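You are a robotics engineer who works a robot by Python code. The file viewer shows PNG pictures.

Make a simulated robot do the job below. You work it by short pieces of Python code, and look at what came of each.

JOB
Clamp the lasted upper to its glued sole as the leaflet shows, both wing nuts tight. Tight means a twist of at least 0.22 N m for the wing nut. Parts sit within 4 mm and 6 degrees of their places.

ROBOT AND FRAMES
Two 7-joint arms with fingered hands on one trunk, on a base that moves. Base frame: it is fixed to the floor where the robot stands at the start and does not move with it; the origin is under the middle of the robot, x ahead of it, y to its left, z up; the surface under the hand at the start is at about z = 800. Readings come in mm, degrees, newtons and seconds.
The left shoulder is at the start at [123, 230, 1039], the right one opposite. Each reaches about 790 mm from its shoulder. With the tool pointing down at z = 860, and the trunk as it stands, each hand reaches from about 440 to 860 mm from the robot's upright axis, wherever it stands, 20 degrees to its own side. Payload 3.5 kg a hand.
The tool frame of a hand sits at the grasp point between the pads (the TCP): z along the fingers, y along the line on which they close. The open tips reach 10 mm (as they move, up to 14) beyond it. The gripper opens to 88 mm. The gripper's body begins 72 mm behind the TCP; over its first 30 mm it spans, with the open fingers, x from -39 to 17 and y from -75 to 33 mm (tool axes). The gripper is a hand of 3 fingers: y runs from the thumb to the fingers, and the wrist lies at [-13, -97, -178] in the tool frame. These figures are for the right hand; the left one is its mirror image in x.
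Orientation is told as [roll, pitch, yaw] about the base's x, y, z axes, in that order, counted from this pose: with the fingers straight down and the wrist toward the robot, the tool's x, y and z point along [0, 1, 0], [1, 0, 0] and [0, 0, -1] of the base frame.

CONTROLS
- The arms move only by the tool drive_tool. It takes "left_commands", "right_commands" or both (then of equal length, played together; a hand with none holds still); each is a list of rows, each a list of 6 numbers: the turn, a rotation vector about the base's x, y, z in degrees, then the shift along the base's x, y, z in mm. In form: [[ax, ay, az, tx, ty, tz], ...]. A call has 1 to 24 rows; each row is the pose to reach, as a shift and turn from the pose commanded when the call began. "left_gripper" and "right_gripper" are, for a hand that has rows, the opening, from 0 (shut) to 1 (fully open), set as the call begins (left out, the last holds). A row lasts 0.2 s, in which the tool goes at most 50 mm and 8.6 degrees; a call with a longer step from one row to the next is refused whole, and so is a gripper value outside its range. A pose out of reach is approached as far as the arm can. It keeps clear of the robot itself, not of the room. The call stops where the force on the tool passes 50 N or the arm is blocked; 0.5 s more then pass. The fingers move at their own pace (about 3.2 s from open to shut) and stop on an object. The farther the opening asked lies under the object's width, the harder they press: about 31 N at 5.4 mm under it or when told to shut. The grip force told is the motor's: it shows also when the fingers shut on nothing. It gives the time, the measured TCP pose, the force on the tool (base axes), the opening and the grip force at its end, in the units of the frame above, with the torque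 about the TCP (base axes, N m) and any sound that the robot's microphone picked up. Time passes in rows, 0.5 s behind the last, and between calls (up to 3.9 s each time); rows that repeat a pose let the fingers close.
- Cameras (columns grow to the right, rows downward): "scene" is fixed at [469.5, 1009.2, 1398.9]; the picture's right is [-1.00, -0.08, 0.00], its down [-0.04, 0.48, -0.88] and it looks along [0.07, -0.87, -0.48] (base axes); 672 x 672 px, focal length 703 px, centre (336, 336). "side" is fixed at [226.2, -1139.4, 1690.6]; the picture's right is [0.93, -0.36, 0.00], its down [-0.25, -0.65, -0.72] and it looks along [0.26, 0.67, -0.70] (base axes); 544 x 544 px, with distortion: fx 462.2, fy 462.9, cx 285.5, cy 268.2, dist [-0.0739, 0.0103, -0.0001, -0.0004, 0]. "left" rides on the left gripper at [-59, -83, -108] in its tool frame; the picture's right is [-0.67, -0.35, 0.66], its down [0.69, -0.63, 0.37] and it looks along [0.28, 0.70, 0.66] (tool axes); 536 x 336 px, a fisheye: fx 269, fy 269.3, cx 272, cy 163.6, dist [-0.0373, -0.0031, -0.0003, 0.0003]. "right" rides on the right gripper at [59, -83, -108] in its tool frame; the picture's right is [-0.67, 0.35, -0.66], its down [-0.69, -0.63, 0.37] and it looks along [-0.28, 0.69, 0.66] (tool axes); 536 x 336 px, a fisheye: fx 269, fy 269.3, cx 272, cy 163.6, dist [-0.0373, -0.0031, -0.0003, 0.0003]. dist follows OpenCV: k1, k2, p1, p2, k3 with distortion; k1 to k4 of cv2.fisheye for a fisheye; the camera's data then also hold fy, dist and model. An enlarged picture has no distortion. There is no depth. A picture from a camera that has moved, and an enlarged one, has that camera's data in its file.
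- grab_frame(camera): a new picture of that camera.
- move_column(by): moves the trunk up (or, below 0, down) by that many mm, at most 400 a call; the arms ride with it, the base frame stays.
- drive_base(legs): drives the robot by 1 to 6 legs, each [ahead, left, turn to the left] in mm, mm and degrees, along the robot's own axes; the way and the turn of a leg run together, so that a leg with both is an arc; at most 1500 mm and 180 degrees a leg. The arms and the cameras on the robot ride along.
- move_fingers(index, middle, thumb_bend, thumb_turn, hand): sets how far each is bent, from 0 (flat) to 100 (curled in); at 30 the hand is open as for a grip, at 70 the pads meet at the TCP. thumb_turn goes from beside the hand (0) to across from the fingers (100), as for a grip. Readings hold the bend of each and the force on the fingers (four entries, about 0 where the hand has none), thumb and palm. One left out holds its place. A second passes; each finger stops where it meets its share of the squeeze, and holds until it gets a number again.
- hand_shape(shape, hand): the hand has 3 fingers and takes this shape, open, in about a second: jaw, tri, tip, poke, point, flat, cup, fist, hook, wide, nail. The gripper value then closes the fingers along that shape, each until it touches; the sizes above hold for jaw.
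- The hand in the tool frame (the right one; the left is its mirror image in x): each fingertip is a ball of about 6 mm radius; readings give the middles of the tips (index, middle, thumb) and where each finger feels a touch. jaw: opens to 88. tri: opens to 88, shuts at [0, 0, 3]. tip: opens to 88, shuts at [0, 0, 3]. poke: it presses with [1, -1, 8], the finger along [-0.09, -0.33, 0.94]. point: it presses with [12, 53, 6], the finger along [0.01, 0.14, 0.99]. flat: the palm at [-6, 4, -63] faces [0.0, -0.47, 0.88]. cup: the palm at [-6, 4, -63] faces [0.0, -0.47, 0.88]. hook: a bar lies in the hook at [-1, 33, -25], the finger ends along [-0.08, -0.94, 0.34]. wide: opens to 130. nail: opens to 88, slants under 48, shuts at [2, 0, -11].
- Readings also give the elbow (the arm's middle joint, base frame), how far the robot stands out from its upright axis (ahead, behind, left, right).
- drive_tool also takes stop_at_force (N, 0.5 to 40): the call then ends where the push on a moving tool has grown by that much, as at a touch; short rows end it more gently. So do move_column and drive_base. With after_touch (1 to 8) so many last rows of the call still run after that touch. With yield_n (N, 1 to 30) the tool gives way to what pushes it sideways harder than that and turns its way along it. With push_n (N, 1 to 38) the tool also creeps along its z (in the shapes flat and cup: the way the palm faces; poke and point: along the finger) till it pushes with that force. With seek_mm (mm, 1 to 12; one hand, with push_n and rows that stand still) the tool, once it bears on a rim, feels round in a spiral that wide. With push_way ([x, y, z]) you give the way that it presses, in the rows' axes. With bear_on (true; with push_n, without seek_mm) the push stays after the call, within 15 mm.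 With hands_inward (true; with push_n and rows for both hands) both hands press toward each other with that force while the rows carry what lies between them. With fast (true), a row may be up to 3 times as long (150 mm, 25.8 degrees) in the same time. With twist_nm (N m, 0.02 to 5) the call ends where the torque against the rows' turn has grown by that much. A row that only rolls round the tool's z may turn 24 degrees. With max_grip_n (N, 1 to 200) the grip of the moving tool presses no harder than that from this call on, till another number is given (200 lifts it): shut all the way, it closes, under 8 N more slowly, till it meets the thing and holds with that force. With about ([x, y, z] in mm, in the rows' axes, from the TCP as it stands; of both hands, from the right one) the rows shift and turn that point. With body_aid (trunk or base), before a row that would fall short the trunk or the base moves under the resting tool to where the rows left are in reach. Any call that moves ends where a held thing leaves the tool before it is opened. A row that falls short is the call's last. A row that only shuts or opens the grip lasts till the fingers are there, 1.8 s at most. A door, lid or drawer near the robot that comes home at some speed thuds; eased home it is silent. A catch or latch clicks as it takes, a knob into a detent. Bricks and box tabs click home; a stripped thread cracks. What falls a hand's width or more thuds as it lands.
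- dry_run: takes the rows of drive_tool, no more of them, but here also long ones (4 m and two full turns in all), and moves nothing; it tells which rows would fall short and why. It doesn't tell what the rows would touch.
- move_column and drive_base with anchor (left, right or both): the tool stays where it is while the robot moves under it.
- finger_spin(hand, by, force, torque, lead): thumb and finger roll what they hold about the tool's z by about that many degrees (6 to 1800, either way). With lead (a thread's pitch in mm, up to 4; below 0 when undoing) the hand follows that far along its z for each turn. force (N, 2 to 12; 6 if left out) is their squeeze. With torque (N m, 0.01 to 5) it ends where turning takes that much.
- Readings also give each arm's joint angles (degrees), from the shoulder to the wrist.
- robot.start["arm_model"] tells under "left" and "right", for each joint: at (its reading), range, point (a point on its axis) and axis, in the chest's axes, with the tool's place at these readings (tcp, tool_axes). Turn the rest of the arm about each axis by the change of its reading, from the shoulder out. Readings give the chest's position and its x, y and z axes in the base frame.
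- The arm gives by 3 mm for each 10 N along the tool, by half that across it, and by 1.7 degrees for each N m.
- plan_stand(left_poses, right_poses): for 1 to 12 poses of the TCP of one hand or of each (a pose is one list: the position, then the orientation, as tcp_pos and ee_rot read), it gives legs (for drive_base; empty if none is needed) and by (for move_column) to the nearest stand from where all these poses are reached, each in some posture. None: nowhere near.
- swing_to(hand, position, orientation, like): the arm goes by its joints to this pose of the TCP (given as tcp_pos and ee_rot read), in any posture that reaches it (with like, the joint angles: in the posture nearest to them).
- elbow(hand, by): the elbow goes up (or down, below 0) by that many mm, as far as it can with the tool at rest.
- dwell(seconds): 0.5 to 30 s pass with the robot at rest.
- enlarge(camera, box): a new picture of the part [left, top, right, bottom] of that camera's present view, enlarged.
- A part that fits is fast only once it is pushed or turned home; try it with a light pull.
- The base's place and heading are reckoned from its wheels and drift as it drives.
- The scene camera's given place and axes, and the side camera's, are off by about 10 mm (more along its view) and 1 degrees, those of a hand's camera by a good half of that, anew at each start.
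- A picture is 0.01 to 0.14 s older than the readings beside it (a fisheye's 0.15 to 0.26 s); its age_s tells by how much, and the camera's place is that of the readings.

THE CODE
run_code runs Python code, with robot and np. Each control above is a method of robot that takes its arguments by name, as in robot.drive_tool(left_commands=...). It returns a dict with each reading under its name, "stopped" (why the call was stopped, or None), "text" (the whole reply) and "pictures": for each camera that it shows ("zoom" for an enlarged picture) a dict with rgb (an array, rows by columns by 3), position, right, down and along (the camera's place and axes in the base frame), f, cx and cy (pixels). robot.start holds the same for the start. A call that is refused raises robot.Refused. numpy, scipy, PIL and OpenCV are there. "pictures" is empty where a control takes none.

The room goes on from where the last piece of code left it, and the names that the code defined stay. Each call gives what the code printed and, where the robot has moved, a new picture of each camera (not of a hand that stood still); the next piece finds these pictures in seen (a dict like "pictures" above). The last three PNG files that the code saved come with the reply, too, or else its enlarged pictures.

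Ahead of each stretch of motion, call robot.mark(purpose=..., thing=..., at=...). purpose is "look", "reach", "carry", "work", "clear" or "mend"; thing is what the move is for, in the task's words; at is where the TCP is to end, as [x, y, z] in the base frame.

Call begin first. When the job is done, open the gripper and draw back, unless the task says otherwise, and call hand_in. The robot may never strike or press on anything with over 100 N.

Request:
begin()

```text
The code runs in /workdir/runs/start0.
time: 0.0
left_tcp_pos: [545.2, 120.1, 1185.5]
left_ee_rot: [0.0, 0.1, 0.2]
left_ft_force: [0.6, 0.1, -0.4]
left_moment: [0.02, -0.01, 0.0]
left_opening: 87.4
left_grip_force: 0.0
left_shape: jaw
left_bend: [30.0, 30.0, 30.0, 97.0]
left_finger forces: [0.0, 0.0, 0.0, 0.1, 0.0, 0.1]
left_fingertips: [[-5.4, 49.0, 2.8], [9.0, 50.3, 3.4], [0.1, -50.1, 1.0]]
left_joint angles: [138.7, 60.1, -66.9, 85.7, 135.1, -126.1, 101.3]
left_elbow: [334.7, 352.6, 1216.5]
right_tcp_pos: [383.4, -268.6, 1183.2]
right_ee_rot: [0.1, 0.0, 0.0]
right_ft_force: [0.6, -0.2, 0.1]
right_moment: [0.01, 0.01, 0.03]
right_opening: 87.4
right_grip_force: 0.0
right_shape: jaw
right_bend: [30.0, 30.0, 30.0, 97.0]
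right_finger forces: [0.0, 0.0, 0.0, 0.0, 0.1, 0.0]
right_fingertips: [[4.3, 49.5, 1.5], [-8.6, 49.7, 3.6], [0.5, -50.5, 0.6]]
right_joint angles: [141.8, 96.2, -57.7, 115.0, 164.5, -140.8, 110.2]
right_elbow: [204.8, -485.7, 1178.0]
trunk travel left (down, up): [-111.0, 343.0]
robot x, y, heading: [0.3, -2.5, 0.0]
stands out: [610.0, 240.0, 422.0, 555.0]
chest position: [65.5, -1.1, 1021.7]
chest axes: [[0.9514, 0.0002, -0.308], [0.0, 1.0, 0.0006], [0.308, -0.0006, 0.9514]]
at 0 s; pictures: scene, right, left, side
```

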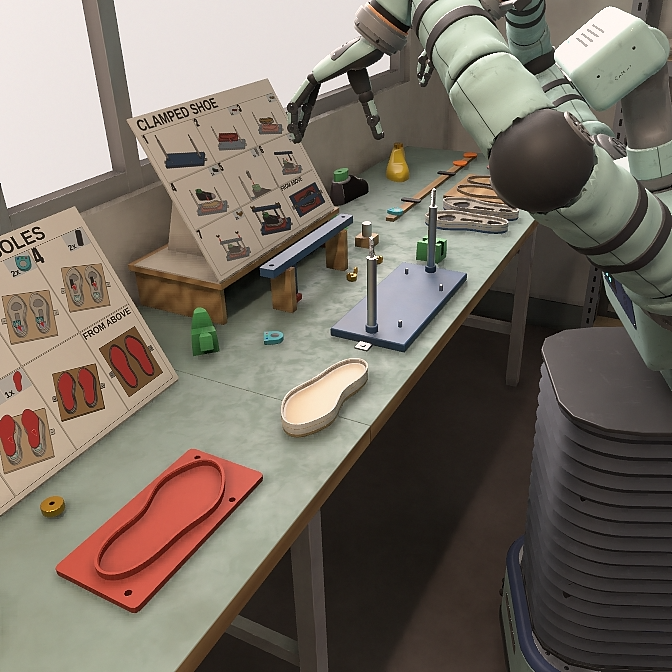

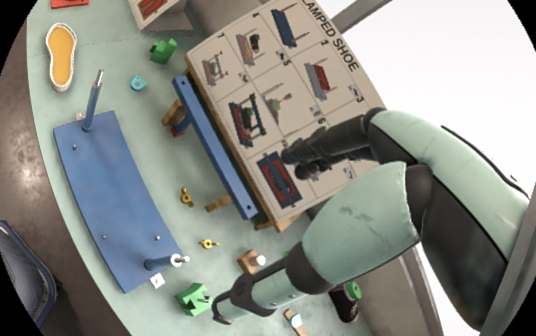

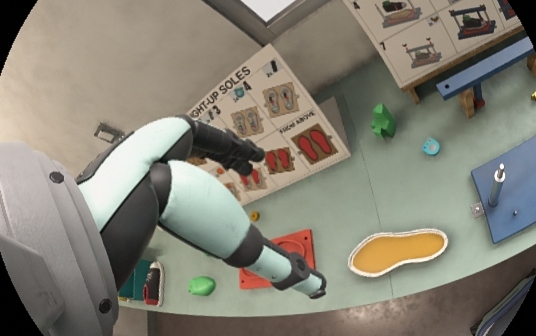

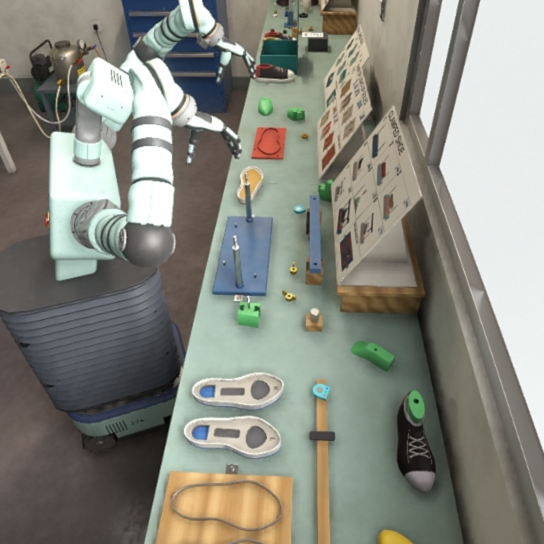

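```python
from PIL import Image
import cv2
def save(p,name):
    Image.fromarray(np.asarray(p['rgb']).astype(np.uint8)).save(name)
def zoom(cam,box,name):
    r=robot.enlarge(camera=cam,box=box); p=r['pictures']['zoom']; save(p,name); return p
p=zoom('scene',[120,70,340,290],'a.png')
print({k:(v if k!='rgb' else v.shape) for k,v in p.items()})
p=zoom('right',[180,0,400,230],'b.png')
print({k:(v if k!='rgb' else v.shape) for k,v in p.items()})
p=zoom('side',[310,100,440,290],'c.png')
print(robot.start.keys())
print(robot.start['arm_model'])
```

```text
{'position': array([ 469.5, 1009.2, 1398.9]), 'right': array([-0.9969, -0.0787,  0.    ]), 'down': array([-0.0378,  0.4791, -0.8769]), 'along': array([ 0.069 , -0.8742, -0.4806]), 'f': 2148.6, 'cx': 659.8, 'cy': 812.5, 'age_s': 0.112, 'rgb': (672, 672, 3)}
{'position': array([ 299.4, -210.4, 1291.3]), 'right': array([ 0.3504, -0.6698,  0.6546]), 'down': array([-0.6295, -0.6861, -0.3649]), 'along': array([ 0.6934, -0.2842, -0.662 ]), 'f': 499.4, 'cx': 217.7, 'cy': 397.4, 'age_s': 0.214, 'rgb': (536, 536, 3)}
dict_keys(['stopped', 'text', 'time', 'left_tcp_pos', 'left_ee_rot', 'left_ft_force', 'left_moment', 'left_opening', 'left_grip_force', 'left_shape', 'left_bend', 'left_finger forces', 'left_fingertips', 'left_joint angles', 'left_elbow', 'right_tcp_pos', 'right_ee_rot', 'right_ft_force', 'right_moment', 'right_opening', 'right_grip_force', 'right_shape', 'right_bend', 'right_finger forces', 'right_fingertips', 'right_joint angles', 'right_elbow', 'trunk travel left (down, up)', 'robot x, y, heading', 'stands out', 'chest position', 'chest axes', 'pictures', 'arm_model'])
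{'left': {'at': [138.73, 60.14, -66.88, 85.74, 135.06, -126.09, 101.26], 'range': [[-66.0, 170.0], [-23.0, 147.0], [-147.0, 147.0], [2.0, 144.0], [-164.0, 164.0], [-164.0, 164.0], [-172.0, 172.0]], 'point': [[35.8, 173.7, 0.2], [48.8, 230.8, 33.5], [92.2, 274.9, 99.3], [196.7, 353.1, 267.3], [224.1, 294.0, 337.7], [253.6, 134.7, 445.1], [298.7, 134.7, 413.6]], 'axis': [[0.001, -0.9555, -0.2949], [-0.7541, -0.1944, 0.6273], [-0.48, -0.4887, -0.7285], [0.8695, -0.1551, -0.4689], [-0.1514, 0.8199, -0.5521], [-0.8963, 0.1681, -0.4104], [-0.8201, 0.0003, 0.5723]], 'slides': [False, False, False, False, False, False, False], 'tcp': [400.9, 121.9, 306.1], 'tool_axes': [[-0.0005, 1.0, -0.0012], [0.9506, 0.0009, 0.3106], [0.3106, -0.001, -0.9506]]}, 'right': {'at': [141.76, 96.25, -57.66, 115.0, 164.53, -140.78, 110.21], 'range': [[-66.0, 170.0], [-23.0, 147.0], [-147.0, 147.0], [2.0, 144.0], [-164.0, 164.0], [-164.0, 164.0], [-172.0, 172.0]], 'point': [[35.7, -172.4, 0.4], [47.9, -229.2, 34.4], [58.3, -310.0, 73.6], [85.3, -485.5, 190.7], [92.4, -432.1, 270.1], [98.7, -280.5, 391.6], [143.8, -280.5, 360.1]], 'axis': [[-0.0013, -0.9552, 0.2961], [0.7877, -0.1834, -0.5881], [0.1156, -0.8937, 0.4335], [-0.9892, -0.0641, 0.1316], [0.0325, 0.7801, 0.6248], [0.8748, 0.3, 0.3805], [0.8205, -0.0003, -0.5717]], 'slides': [False, False, False, False, False, False, False], 'tcp': [246.1, -267.9, 252.7], 'tool_axes': [[-0.0005, 1.0, -0.0012], [0.9503, 0.0008, 0.3112], [0.3112, -0.001, -0.9503]]}}
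at 0 s; pictures: a.png, b.png, c.png
```

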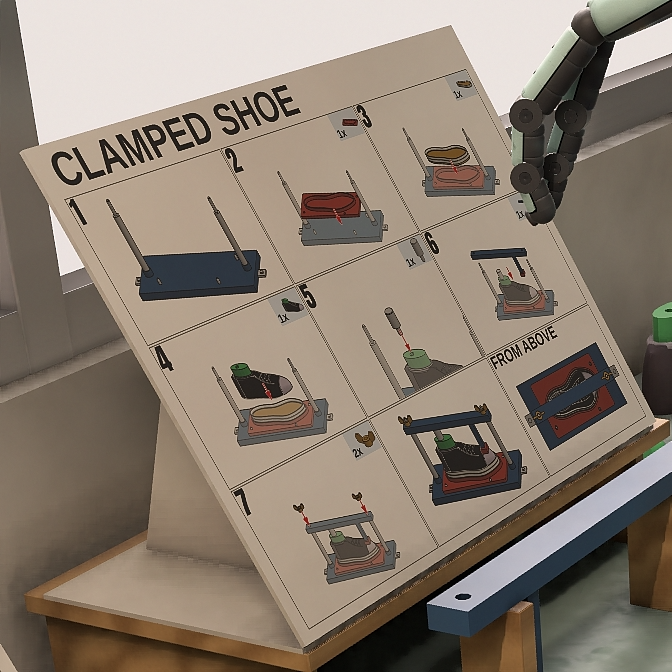

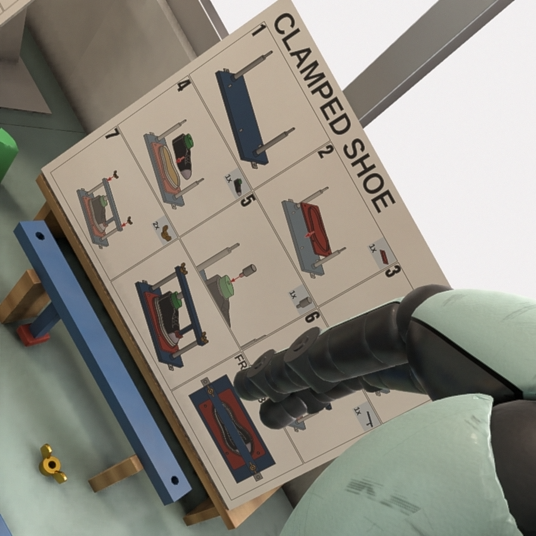

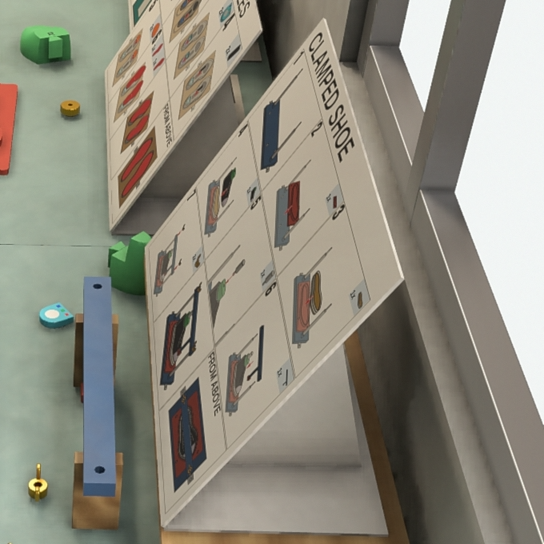

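```python
def ray(p,u,v):
    d=np.array(p['along'])+np.array(p['right'])*(u-p['cx'])/p['f']+np.array(p['down'])*(v-p['cy'])/p.get('fy',p['f'])
    return d/np.linalg.norm(d)
def proj(p,X):
    d=np.asarray(X,float)-p['position']
    z=d@p['along']
    return np.stack([p['cx']+p['f']*(d@p['right'])/z, p['cy']+p.get('fy',p['f'])*(d@p['down'])/z],-1)
# rectified leaflet mosaic
A=robot.enlarge(camera='scene',box=[120,70,340,290])['pictures']['zoom']
corn=np.array([[21,151],[452,26],[655,425],[305,648]],float)/672*220+[120,70]
W,H=2100,1800
Hm=cv2.getPerspectiveTransform(corn.astype(np.float32),np.float32([[0,0],[W,0],[W,H],[0,H]]))
out=np.zeros((H,W,3),np.uint8)
for x in (120,195,270):
  for y in (70,145,220):
    z=robot.enlarge(camera='scene',box=[x,y,x+80,y+80])['pictures']['zoom']
    S=np.array([[80/672,0,x],[0,80/672,y],[0,0,1]])
    w=cv2.warpPerspective(np.asarray(z['rgb']).astype(np.uint8),Hm@S,(W,H),flags=cv2.INTER_CUBIC)
    m=cv2.warpPerspective(np.ones((672,672),np.uint8)*255,Hm@S,(W,H))
    m=cv2.erode(m,np.ones((7,7),np.uint8))>250
    out[m]=w[m]
Image.fromarray(out[150:720]).save('a.png')
Image.fromarray(out[680:1260]).save('b.png')
Image.fromarray(out[1220:]).save('c.png')
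```

```text
at 0 s; pictures: none, as the robot has not moved
```

View /workdir/runs/start0/a.png

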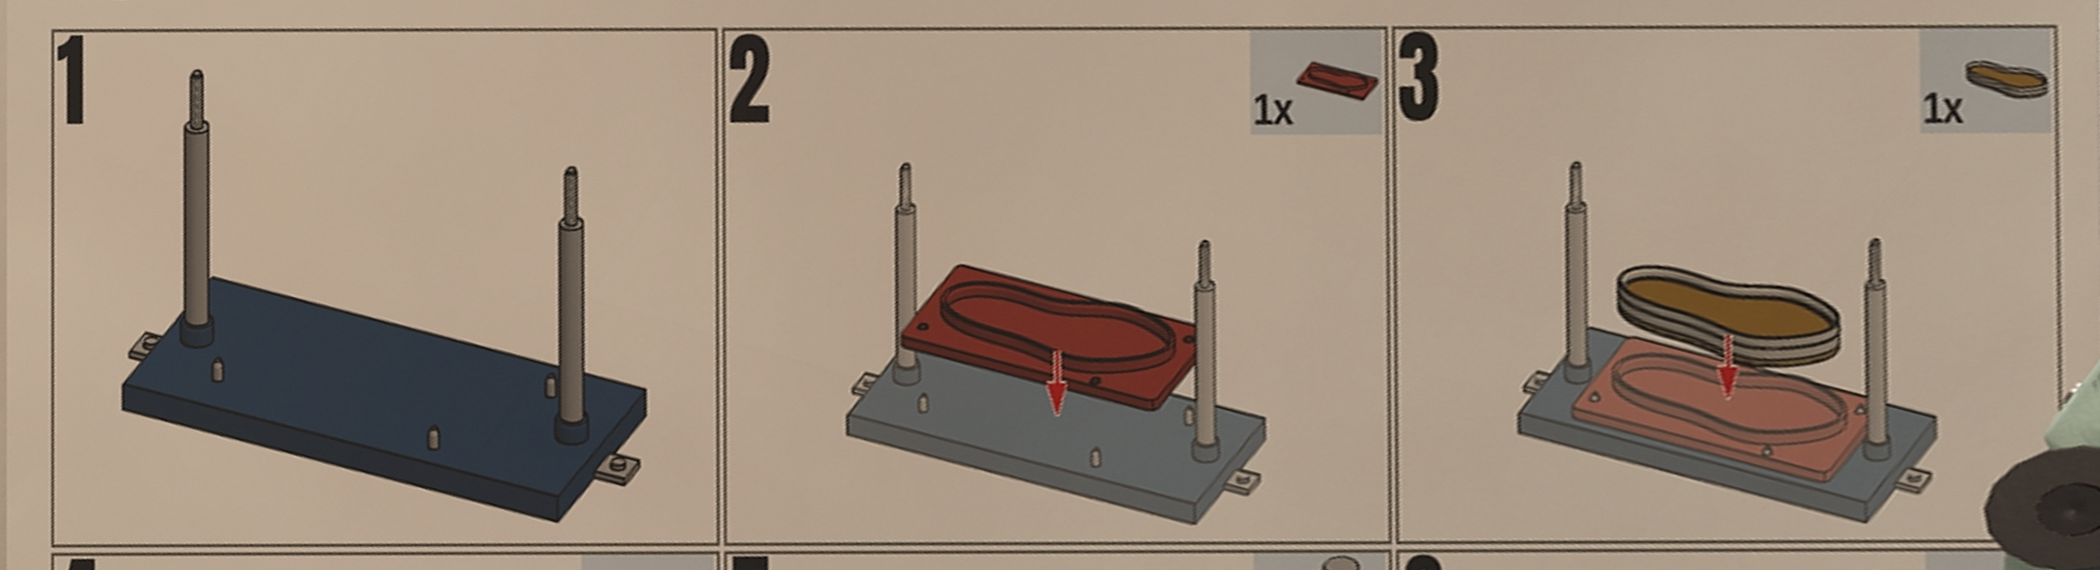

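View /workdir/runs/start0/b.png

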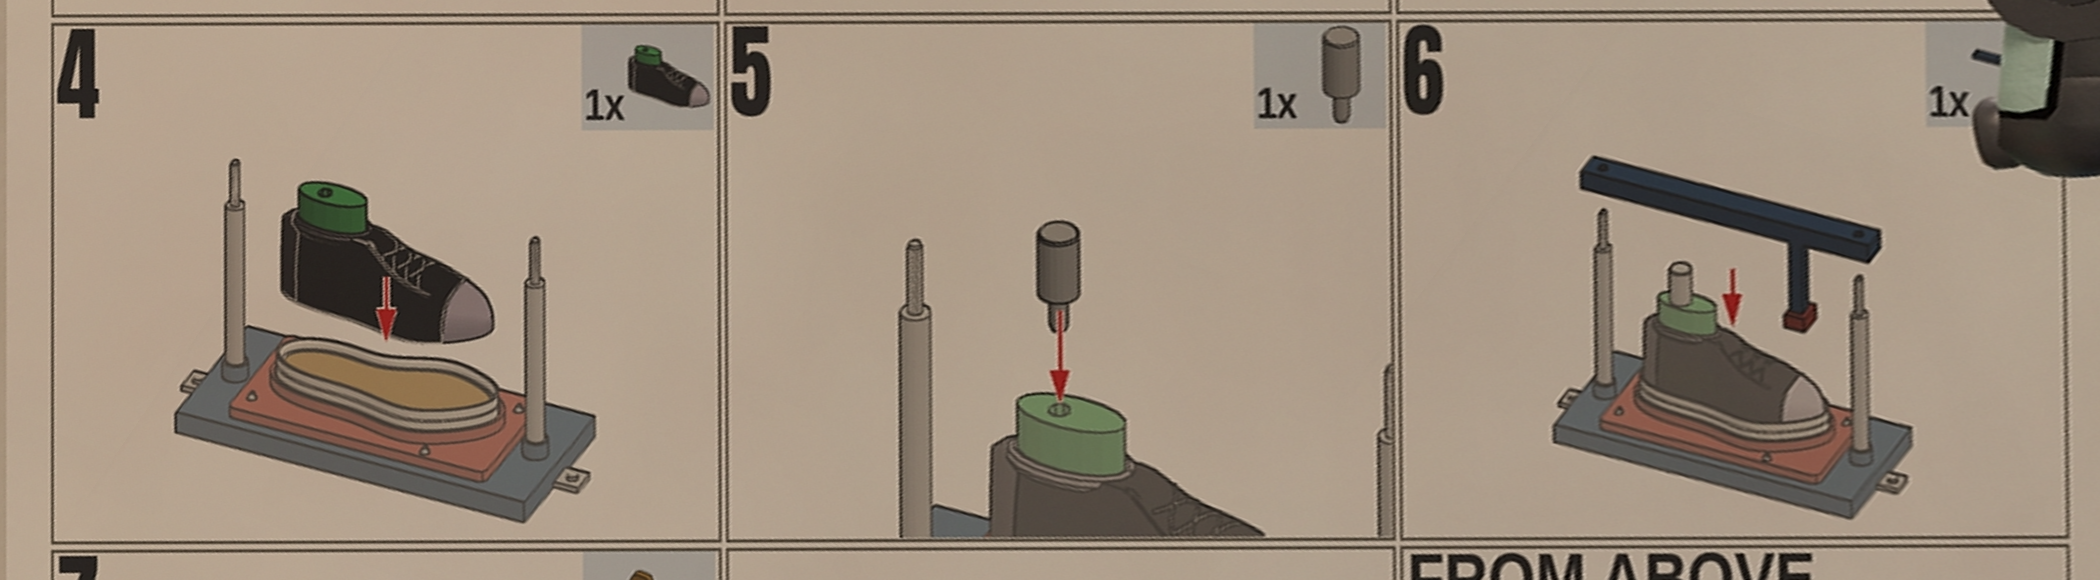

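View /workdir/runs/start0/c.png

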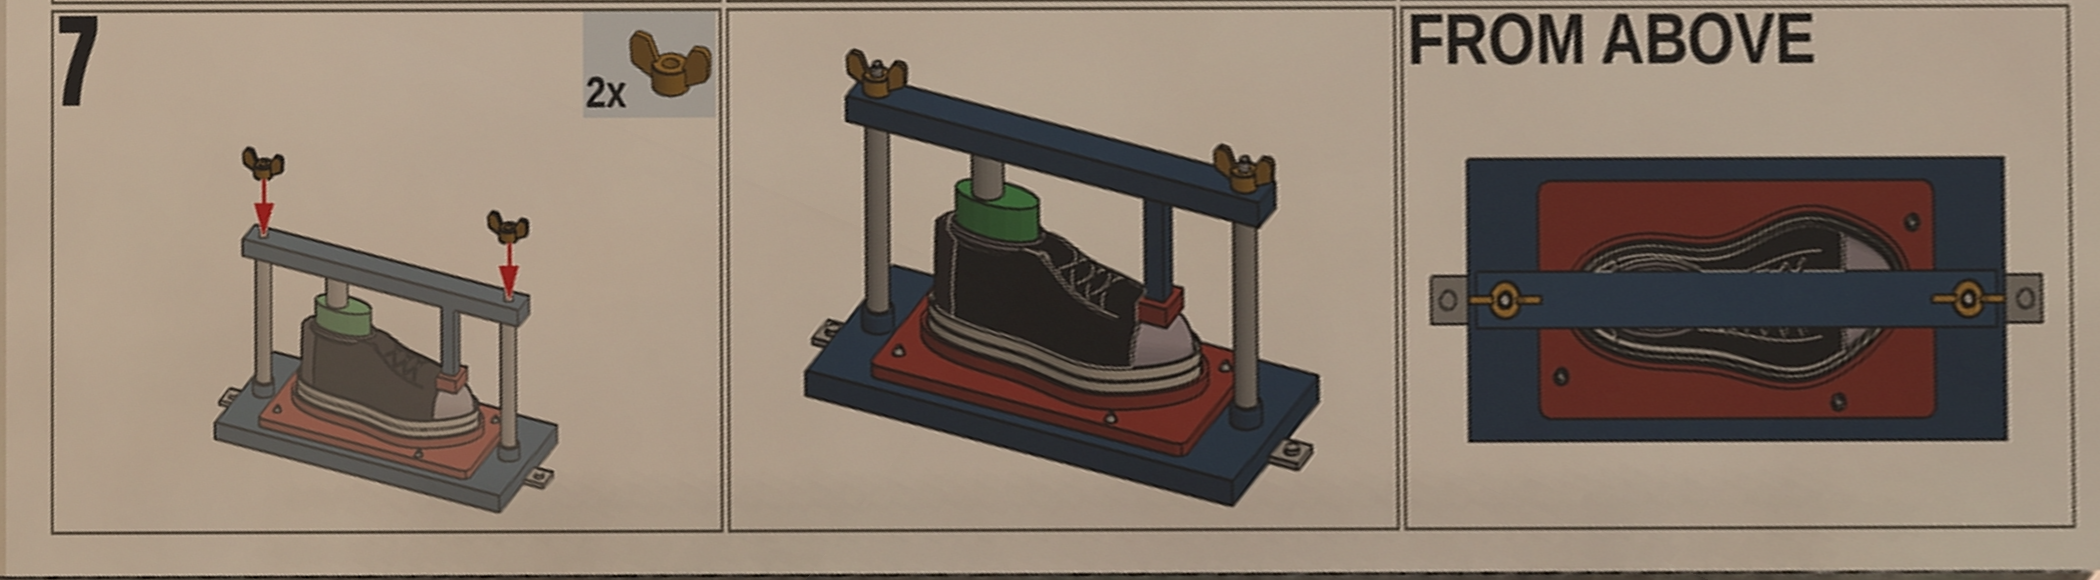

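```python
P={}
P['s1']=zoom('scene',[320,180,490,350],'a.png')
P['s2']=zoom('scene',[50,420,270,640],'b.png')
P['s3']=zoom('scene',[250,150,410,320],'c.png')
for k in robot.start['pictures']:
    print(k,{a:(v if a!='rgb' else v.shape) for a,v in robot.start['pictures'][k].items()})
```

```text
scene {'position': array([ 469.5, 1009.2, 1398.9]), 'right': array([-0.9969, -0.0787,  0.    ]), 'down': array([-0.0378,  0.4791, -0.8769]), 'along': array([ 0.069 , -0.8742, -0.4806]), 'f': 703.4, 'cx': 336.0, 'cy': 336.0, 'age_s': 0.112, 'rgb': (672, 672, 3)}
right {'position': array([ 299.4, -210.4, 1291.3]), 'right': array([ 0.3504, -0.6698,  0.6546]), 'down': array([-0.6295, -0.6861, -0.3649]), 'along': array([ 0.6934, -0.2842, -0.662 ]), 'f': 269.0, 'cx': 272.0, 'cy': 163.6, 'fy': 269.3, 'dist': array([-0.0373, -0.0031, -0.0003,  0.0003]), 'model': 'fisheye', 'age_s': 0.214, 'rgb': (336, 536, 3)}
left {'position': array([ 463.7,   63. , 1294.6]), 'right': array([-0.3496, -0.6698, -0.6551]), 'down': array([-0.6307,  0.6853, -0.3641]), 'along': array([ 0.6928,  0.2859, -0.662 ]), 'f': 269.0, 'cx': 272.0, 'cy': 163.6, 'fy': 269.3, 'dist': array([-0.0373, -0.0031, -0.0003,  0.0003]), 'model': 'fisheye', 'age_s': 0.251, 'rgb': (336, 536, 3)}
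side {'position': array([  226.2, -1139.4,  1690.6]), 'right': array([ 0.9331, -0.3596,  0.    ]), 'down': array([-0.2508, -0.6509, -0.7165]), 'along': array([ 0.2576,  0.6686, -0.6976]), 'f': 462.2, 'cx': 285.5, 'cy': 268.2, 'fy': 462.9, 'dist': array([-0.0739,  0.0103, -0.0001, -0.0004,  0.    ]), 'model': 'radial', 'age_s': 0.135, 'rgb': (544, 544, 3)}
at 0 s; pictures: a.png, b.png, c.png
```

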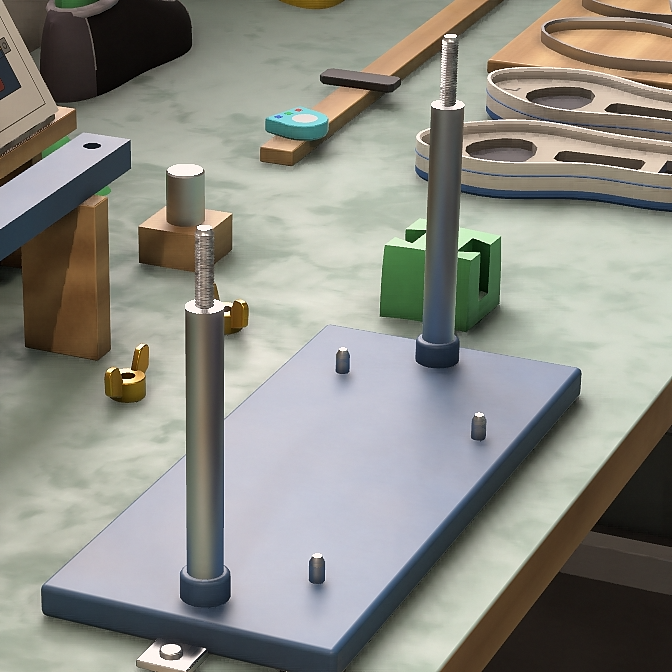

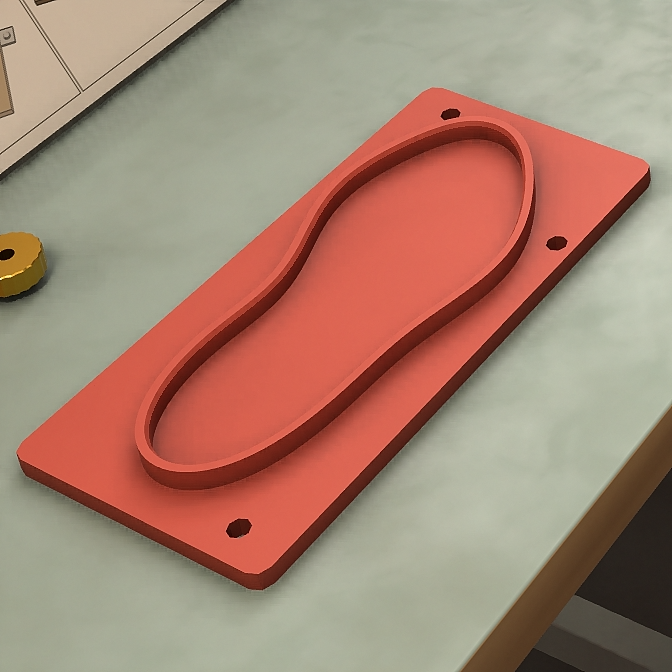

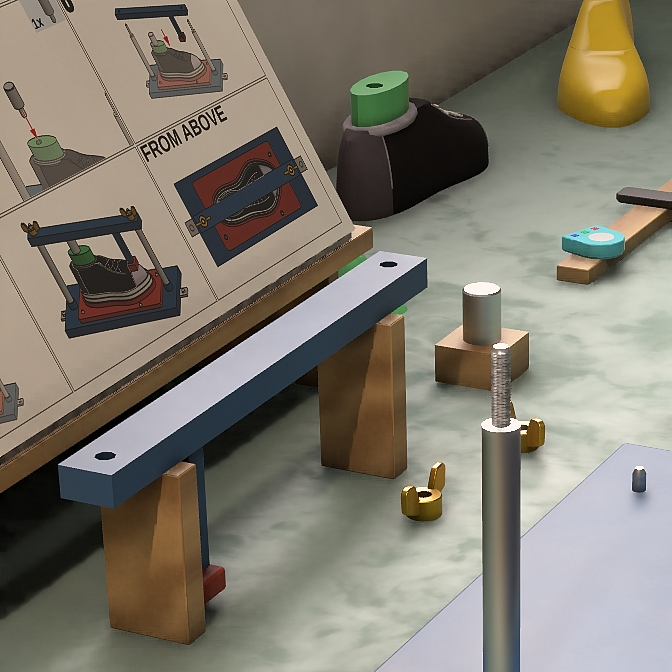

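```python
P['d1']=zoom('side',[200,160,360,340],'a.png')
P['d2']=zoom('side',[350,370,480,500],'b.png')
P['d3']=zoom('side',[220,105,325,210],'c.png')
```

```text
at 0 s; pictures: a.png, b.png, c.png
```

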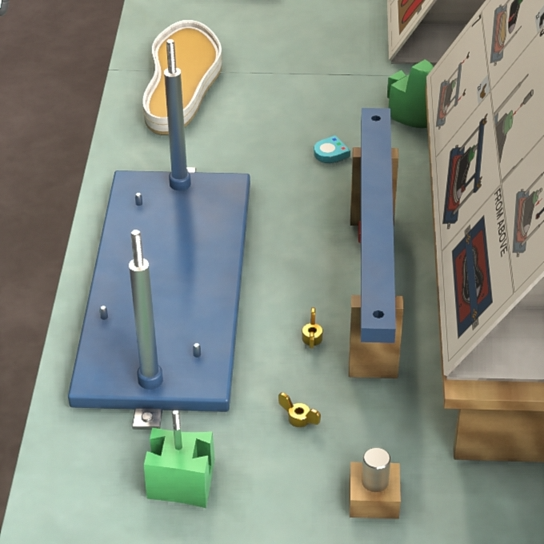

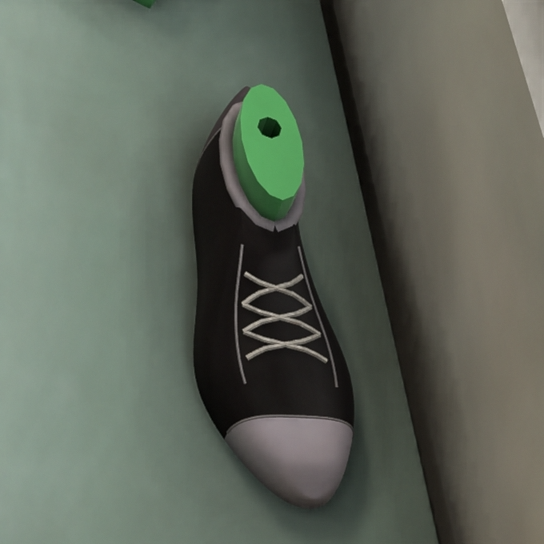

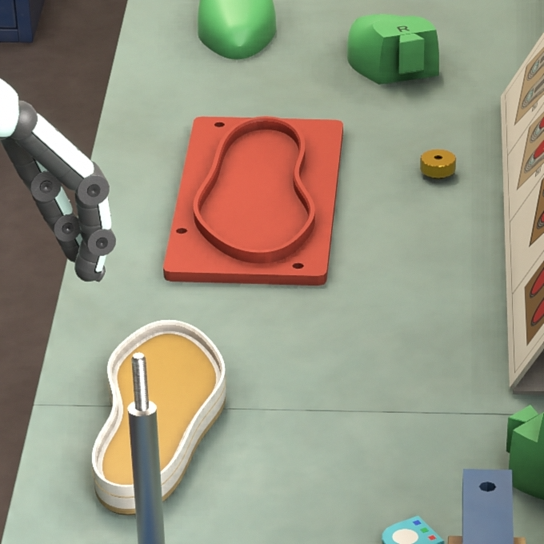

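```python
P['r1']=zoom('right',[30,60,270,300],'a.png')
P['l1']=zoom('left',[220,200,340,320],'b.png')
P['l2']=zoom('left',[340,190,460,310],'c.png')
```

```text
at 0 s; pictures: a.png, b.png, c.png
```

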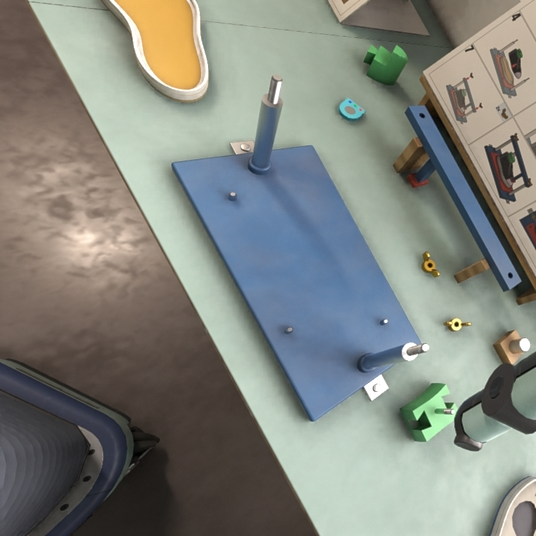

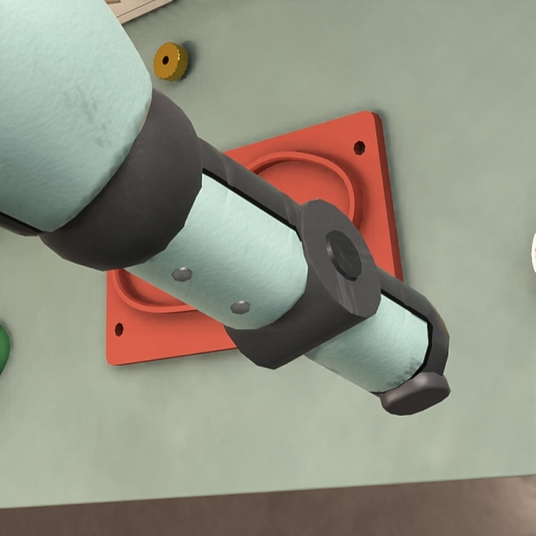

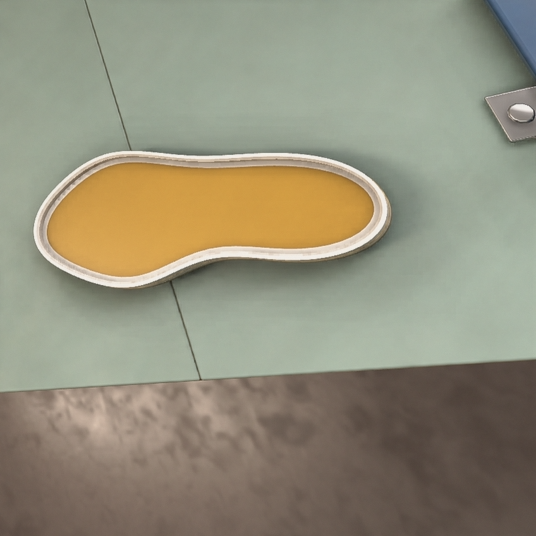

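```python
def tri(obs):
    A=np.zeros((3,3));b=np.zeros(3)
    for p,u,v in obs:
        d=ray(p,u,v);M=np.eye(3)-np.outer(d,d);A+=M;b+=M@p['position']
    X=np.linalg.solve(A,b)
    res=[np.linalg.norm(np.cross(X-p['position'],ray(p,u,v))) for p,u,v in obs]
    return X,np.array(res)
def onz(p,u,v,z):
    d=ray(p,u,v);return p['position']+d*(z-p['position'][2])/d[2]
np.set_printoptions(precision=1,suppress=True,linewidth=160)
F0={
'tipA':[('s1',204,228),('d1',170,42),('r1',277,79)],
'tipB':[('s1',450,36),('d1',135,232),('r1',425,348)],
'shA':[('s1',204,306),('d1',172,72),('r1',272,101)],
'shB':[('s1',447,104),('d1',139,265),('r1',409,352)],
'p1':[('s1',317,555),('d1',138,194),('r1',233,194)],
'p2':[('s1',479,413),('d1',103,307),('r1',290,329)],
'p3':[('s1',342,348),('d1',196,345),('r1',386,321)],
'bhA':[('s3',105,456),('d1',376,118),('r1',422,116)],
'bhB':[('s3',388,264),('d1',378,314),('r1',510,275)],
'pin':[('s3',482,288),('d1',377,456),('r1',524,344)],
'last':[('s3',374,85),('d2',269,127)],
'n1':[('s3',425,494),('d1',312,330),('r1',430,265)],
'n2':[('d1',299,410),('r1',457,325)],
'h1':[('s2',238,527),('d3',219,124),('l1',119,329)],
'h2':[('s2',556,243),('d3',181,231)],
'h3':[('s2',450,114),('d3',298,266),('l1',359,147)],
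'kn':[('s2',5,254),('d3',438,157),('l1',165,61)],
}
X0={}
for k,o in F0.items():
    X,r=tri([(P[a],u,v) for a,u,v in o]);X0[k]=X;print(k,X,r)
for k in P: print(k,P[k]['position'],P[k]['along']*100,P[k]['f'],P[k]['cx'],P[k]['cy'])
```

```text
tipA [506.2 -59.8 988.6] [11.  18.7 12. ]
tipB [ 398.5 -313.7  990.5] [14.9 17.  10.2]
shA [506.  -59.1 955.1] [11.4 18.9 12. ]
shB [ 398.1 -313.6  956.4] [15.3 18.  11. ]
p1 [456.8 -74.8 833.8] [13.7 20.2 11.5]
p2 [ 380.4 -221.3  835.6] [15.8 20.1 10.8]
p3 [ 444.8 -298.3  834.3] [15.3 18.  11. ]
bhA [ 686.3 -135.1  903.9] [11.8 16.5 12.2]
bhB [ 578.1 -390.4  906.3] [14.4 14.5 11.3]
pin [ 533.1 -493.   857.3] [16.  15.5 11.7]
last [ 612.2 -809.7  895.2] [9.6 9.6]
n1 [ 553.7 -301.1  815.6] [15.2 17.3 11.5]
n2 [ 519.7 -386.5  798.7] [7. 7.]
h1 [744.1 502.3 801.8] [12.3 12.9  6.4]
h2 [663.6 347.8 801.4] [12.4 12.4]
h3 [727.2 279.8 805.5] [13.9 13.5  9.4]
kn [879.6 383.  808. ] [11.4 13.2  9.3]
s1 [ 469.5 1009.2 1398.9] [  6.9 -87.4 -48.1] 2780.5 63.2 616.7
s2 [ 469.5 1009.2 1398.9] [  6.9 -87.4 -48.1] 2148.6 873.6 -256.6
s3 [ 469.5 1009.2 1398.9] [  6.9 -87.4 -48.1] 2780.5 359.7 735.2
d1 [  226.2 -1139.4  1690.6] [ 25.8  66.9 -69.8] 1391.6 288.5 327.2
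d2 [  226.2 -1139.4  1690.6] [ 25.8  66.9 -69.8] 1835.8 -256.1 -405.9
d3 [  226.2 -1139.4  1690.6] [ 25.8  66.9 -69.8] 2361.4 339.0 841.3
r1 [ 299.4 -210.4 1291.3] [ 69.3 -28.4 -66.2] 326.7 538.3 221.2
l1 [ 463.7   63.  1294.6] [ 69.3  28.6 -66.2] 971.4 232.2 -132.4
l2 [ 463.7   63.  1294.6] [ 69.3  28.6 -66.2] 697.7 -181.5 -46.3
at 0 s; pictures: none, as the robot has not moved
```

```python
from scipy.spatial.transform import Rotation as Rot
from scipy.optimize import least_squares
from PIL import ImageDraw
def rawproj(p,X):
    d=np.asarray(X,float)-p['position']
    x,y,z=d@p['right'],d@p['down'],d@p['along']
    m=p.get('model')
    if m=='fisheye':
        r=np.hypot(x,y);th=np.arctan2(r,z);k=p['dist']
        td=th*(1+k[0]*th**2+k[1]*th**4+k[2]*th**6+k[3]*th**8)
        a,b=x/r*td,y/r*td
    elif m=='radial':
        a,b=x/z,y/z;r2=a*a+b*b;k=p['dist'];s=1+k[0]*r2+k[1]*r2*r2
        a,b=a*s+2*k[2]*a*b+k[3]*(r2+2*a*a),b*s+k[2]*(r2+2*b*b)+2*k[3]*a*b
    else: a,b=x/z,y/z
    return np.stack([p['cx']+p['f']*a,p['cy']+p.get('fy',p['f'])*b],-1)
CAL={c:np.zeros(6) for c in ('scene','side','left','right')}  # dpos (cam axes, mm), drot (cam axes, deg)
STAND={0:np.zeros(3)}; cur_stand=0   # world = Rz(yaw)*reading + (dx,dy)
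def standT(s,ST=None):
    v=(ST or STAND)[s]; return Rot.from_euler('z',v[2],degrees=True).as_matrix(),np.array([v[0],v[1],0])
def corr(p,cal=None,ST=None):
    c=(cal or CAL)[p['cam']]
    R=np.stack([p['right'],p['down'],p['along']],1)
    U,_,Vt=np.linalg.svd(R);R=U@Vt
    pos=p['position']+R@c[:3];R2=R@Rot.from_rotvec(c[3:],degrees=True).as_matrix()
    if p['cam'] in('left','right'):
        Rs,ts=standT(p['stand'],ST);pos=Rs@pos+ts;R2=Rs@R2
    q=dict(p);q.update(position=pos,right=R2[:,0],down=R2[:,1],along=R2[:,2]);return q
def grab(cam):
    r=robot.grab_frame(camera=cam);p=r['pictures'][cam];p['cam']=cam;p['stand']=cur_stand;return p
def zoom(cam,box,name=None):
    r=robot.enlarge(camera=cam,box=[int(round(b)) for b in box]); p=r['pictures']['zoom'];p['cam']=cam;p['stand']=cur_stand
    if name: save(p,name)
    return p
def zoomat(cam,X,size=None,name=None,g=None):
    g=g or grab(cam);H,W=g['rgb'].shape[:2]
    size=size or W/6
    u,v=rawproj(corr(g),X)
    l=np.clip(u-size/2,0,W-size);t=np.clip(v-size/2,0,H-size)
    return zoom(cam,[l,t,l+size,t+size],name)
for k in P:
    P[k]['cam']={'s':'scene','d':'side','r':'right','l':'left'}[k[0]];P[k]['stand']=0
OBS=[] # (feature, picture, u, v, sigma in rad)
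for k,o in F0.items():
    for a,u,v in o: OBS.append([k,P[a],u,v,1.5/P[a]['f']+0.0003])
KNOWN={}
def R_of(rpy):
    return Rot.from_euler('xyz',rpy,degrees=True).as_matrix()@np.array([[0,1,0],[1,0,0],[0,0,-1]]).T
def rpy_of(R):
    return Rot.from_matrix(R@np.array([[0,1,0],[1,0,0],[0,0,-1]])).as_euler('xyz',degrees=True)
s=robot.start
for h in('left','right'):
    R=R_of(s[h+'_ee_rot'])
    for n,t in zip('imt',s[h+'_fingertips']): print(h,n,np.array(s[h+'_tcp_pos'])+R@np.array(t))
P['sf']=zoom('scene',[280,50,392,162],'a.png')
P['df']=zoom('side',[175,95,265,185],'b.png')
P['df2']=zoom('side',[190,20,280,110],'c.png')
```

```text
left i [ 594.2  114.9 1182.6]
left m [ 595.5  129.3 1182. ]
left t [ 495.1  120.  1184.6]
right i [ 432.9 -264.3 1181.7]
right m [ 433.1 -277.2 1179.6]
right t [ 332.9 -268.1 1182.6]
at 0 s; pictures: a.png, b.png, c.png
```

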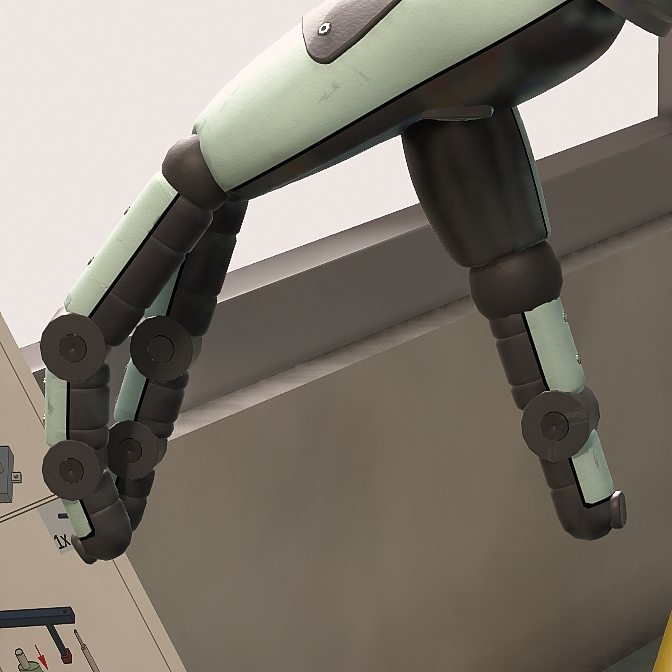

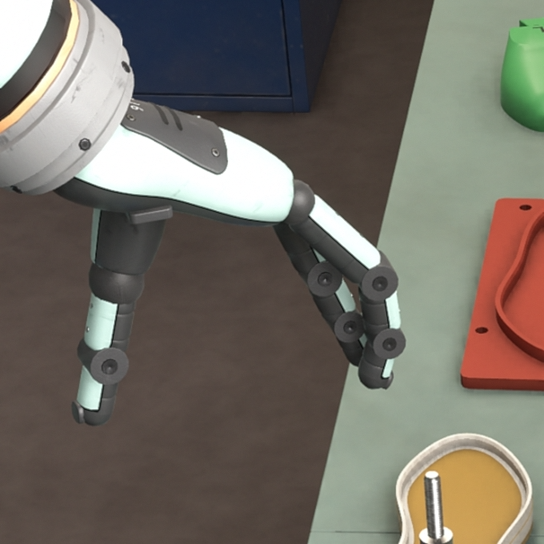

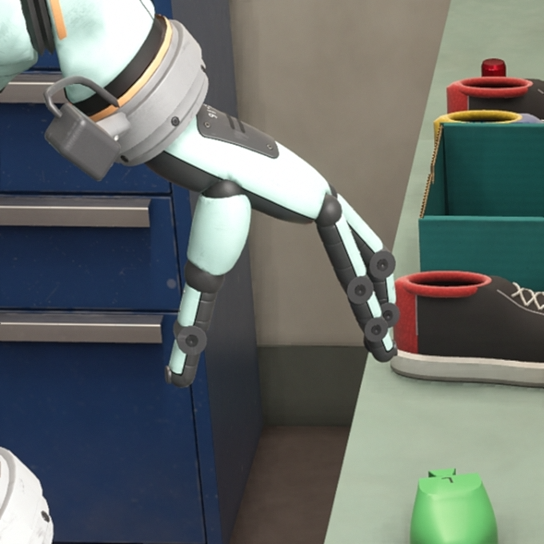

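```python
def tips(s,h):
    R=R_of(s[h+'_ee_rot']);return [np.array(s[h+'_tcp_pos'])+R@np.array(t) for t in s[h+'_fingertips']]
for h in('left','right'):
    for n,t in zip('imt',tips(s,h)): KNOWN[h[0]+n+'0']=(t,0)
def addobs(k,p,u,v,px=1.0): OBS.append([k,p,u,v,px/p['f']+0.0002])
addobs('lt0',P['sf'],586,516,3);addobs('lm0',P['sf'],106,535,3)
addobs('rt0',P['df'],96,410,2);addobs('rm0',P['df'],375,372,2)
addobs('lt0',P['df2'],182,375,2);addobs('li0',P['df2'],384,349,2)
def marks(p,pts,name,r=None,scale=1):
    im=Image.fromarray(np.asarray(p['rgb']).astype(np.uint8))
    if scale!=1: im=im.resize((int(im.width*scale),int(im.height*scale)),Image.BICUBIC)
    d=ImageDraw.Draw(im);q=corr(p)
    for X in pts:
        u,v=rawproj(q,X)*scale;d.line([u-5,v,u+5,v],fill=(255,0,255));d.line([u,v-5,u,v+5],fill=(255,0,255))
        if r:
            a=np.asarray(X)-q['position'];a/=np.linalg.norm(a);e1=np.cross(a,[0.3,0.5,0.8]);e1/=np.linalg.norm(e1);e2=np.cross(a,e1)
            c=rawproj(q,np.array([X+r*(np.cos(t)*e1+np.sin(t)*e2) for t in np.linspace(0,2*np.pi,40)]))*scale
            d.line([tuple(x) for x in c],fill=(0,255,255))
    if name: im.save(name)
    return im
for h,n in(('left','a.png'),('right','b.png')):
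    T=tips(s,h)
    P[h+'t']=zoomat(h,T[2],70);P[h+'f']=zoomat(h,(T[0]+T[1])/2,70)
    im=Image.new('RGB',(1072,536));im.paste(marks(P[h+'t'],T,None,6),(0,0));im.paste(marks(P[h+'f'],T,None,6),(536,0));im.save(n)
    print(proj(P[h+'t'],T[2]),proj(P[h+'f'],T[0]),proj(P[h+'f'],T[1]))
P['sf2']=zoomat('scene',tips(s,'right')[0]);marks(P['sf2'],tips(s,'right'),'c.png',6)
```

```text
[244.2 235.1] [319.7 213.2] [217.1 315.8]
[287.7 232.7] [222.8 216.8] [298.2 321.2]
at 0 s; pictures: a.png, b.png, c.png
```

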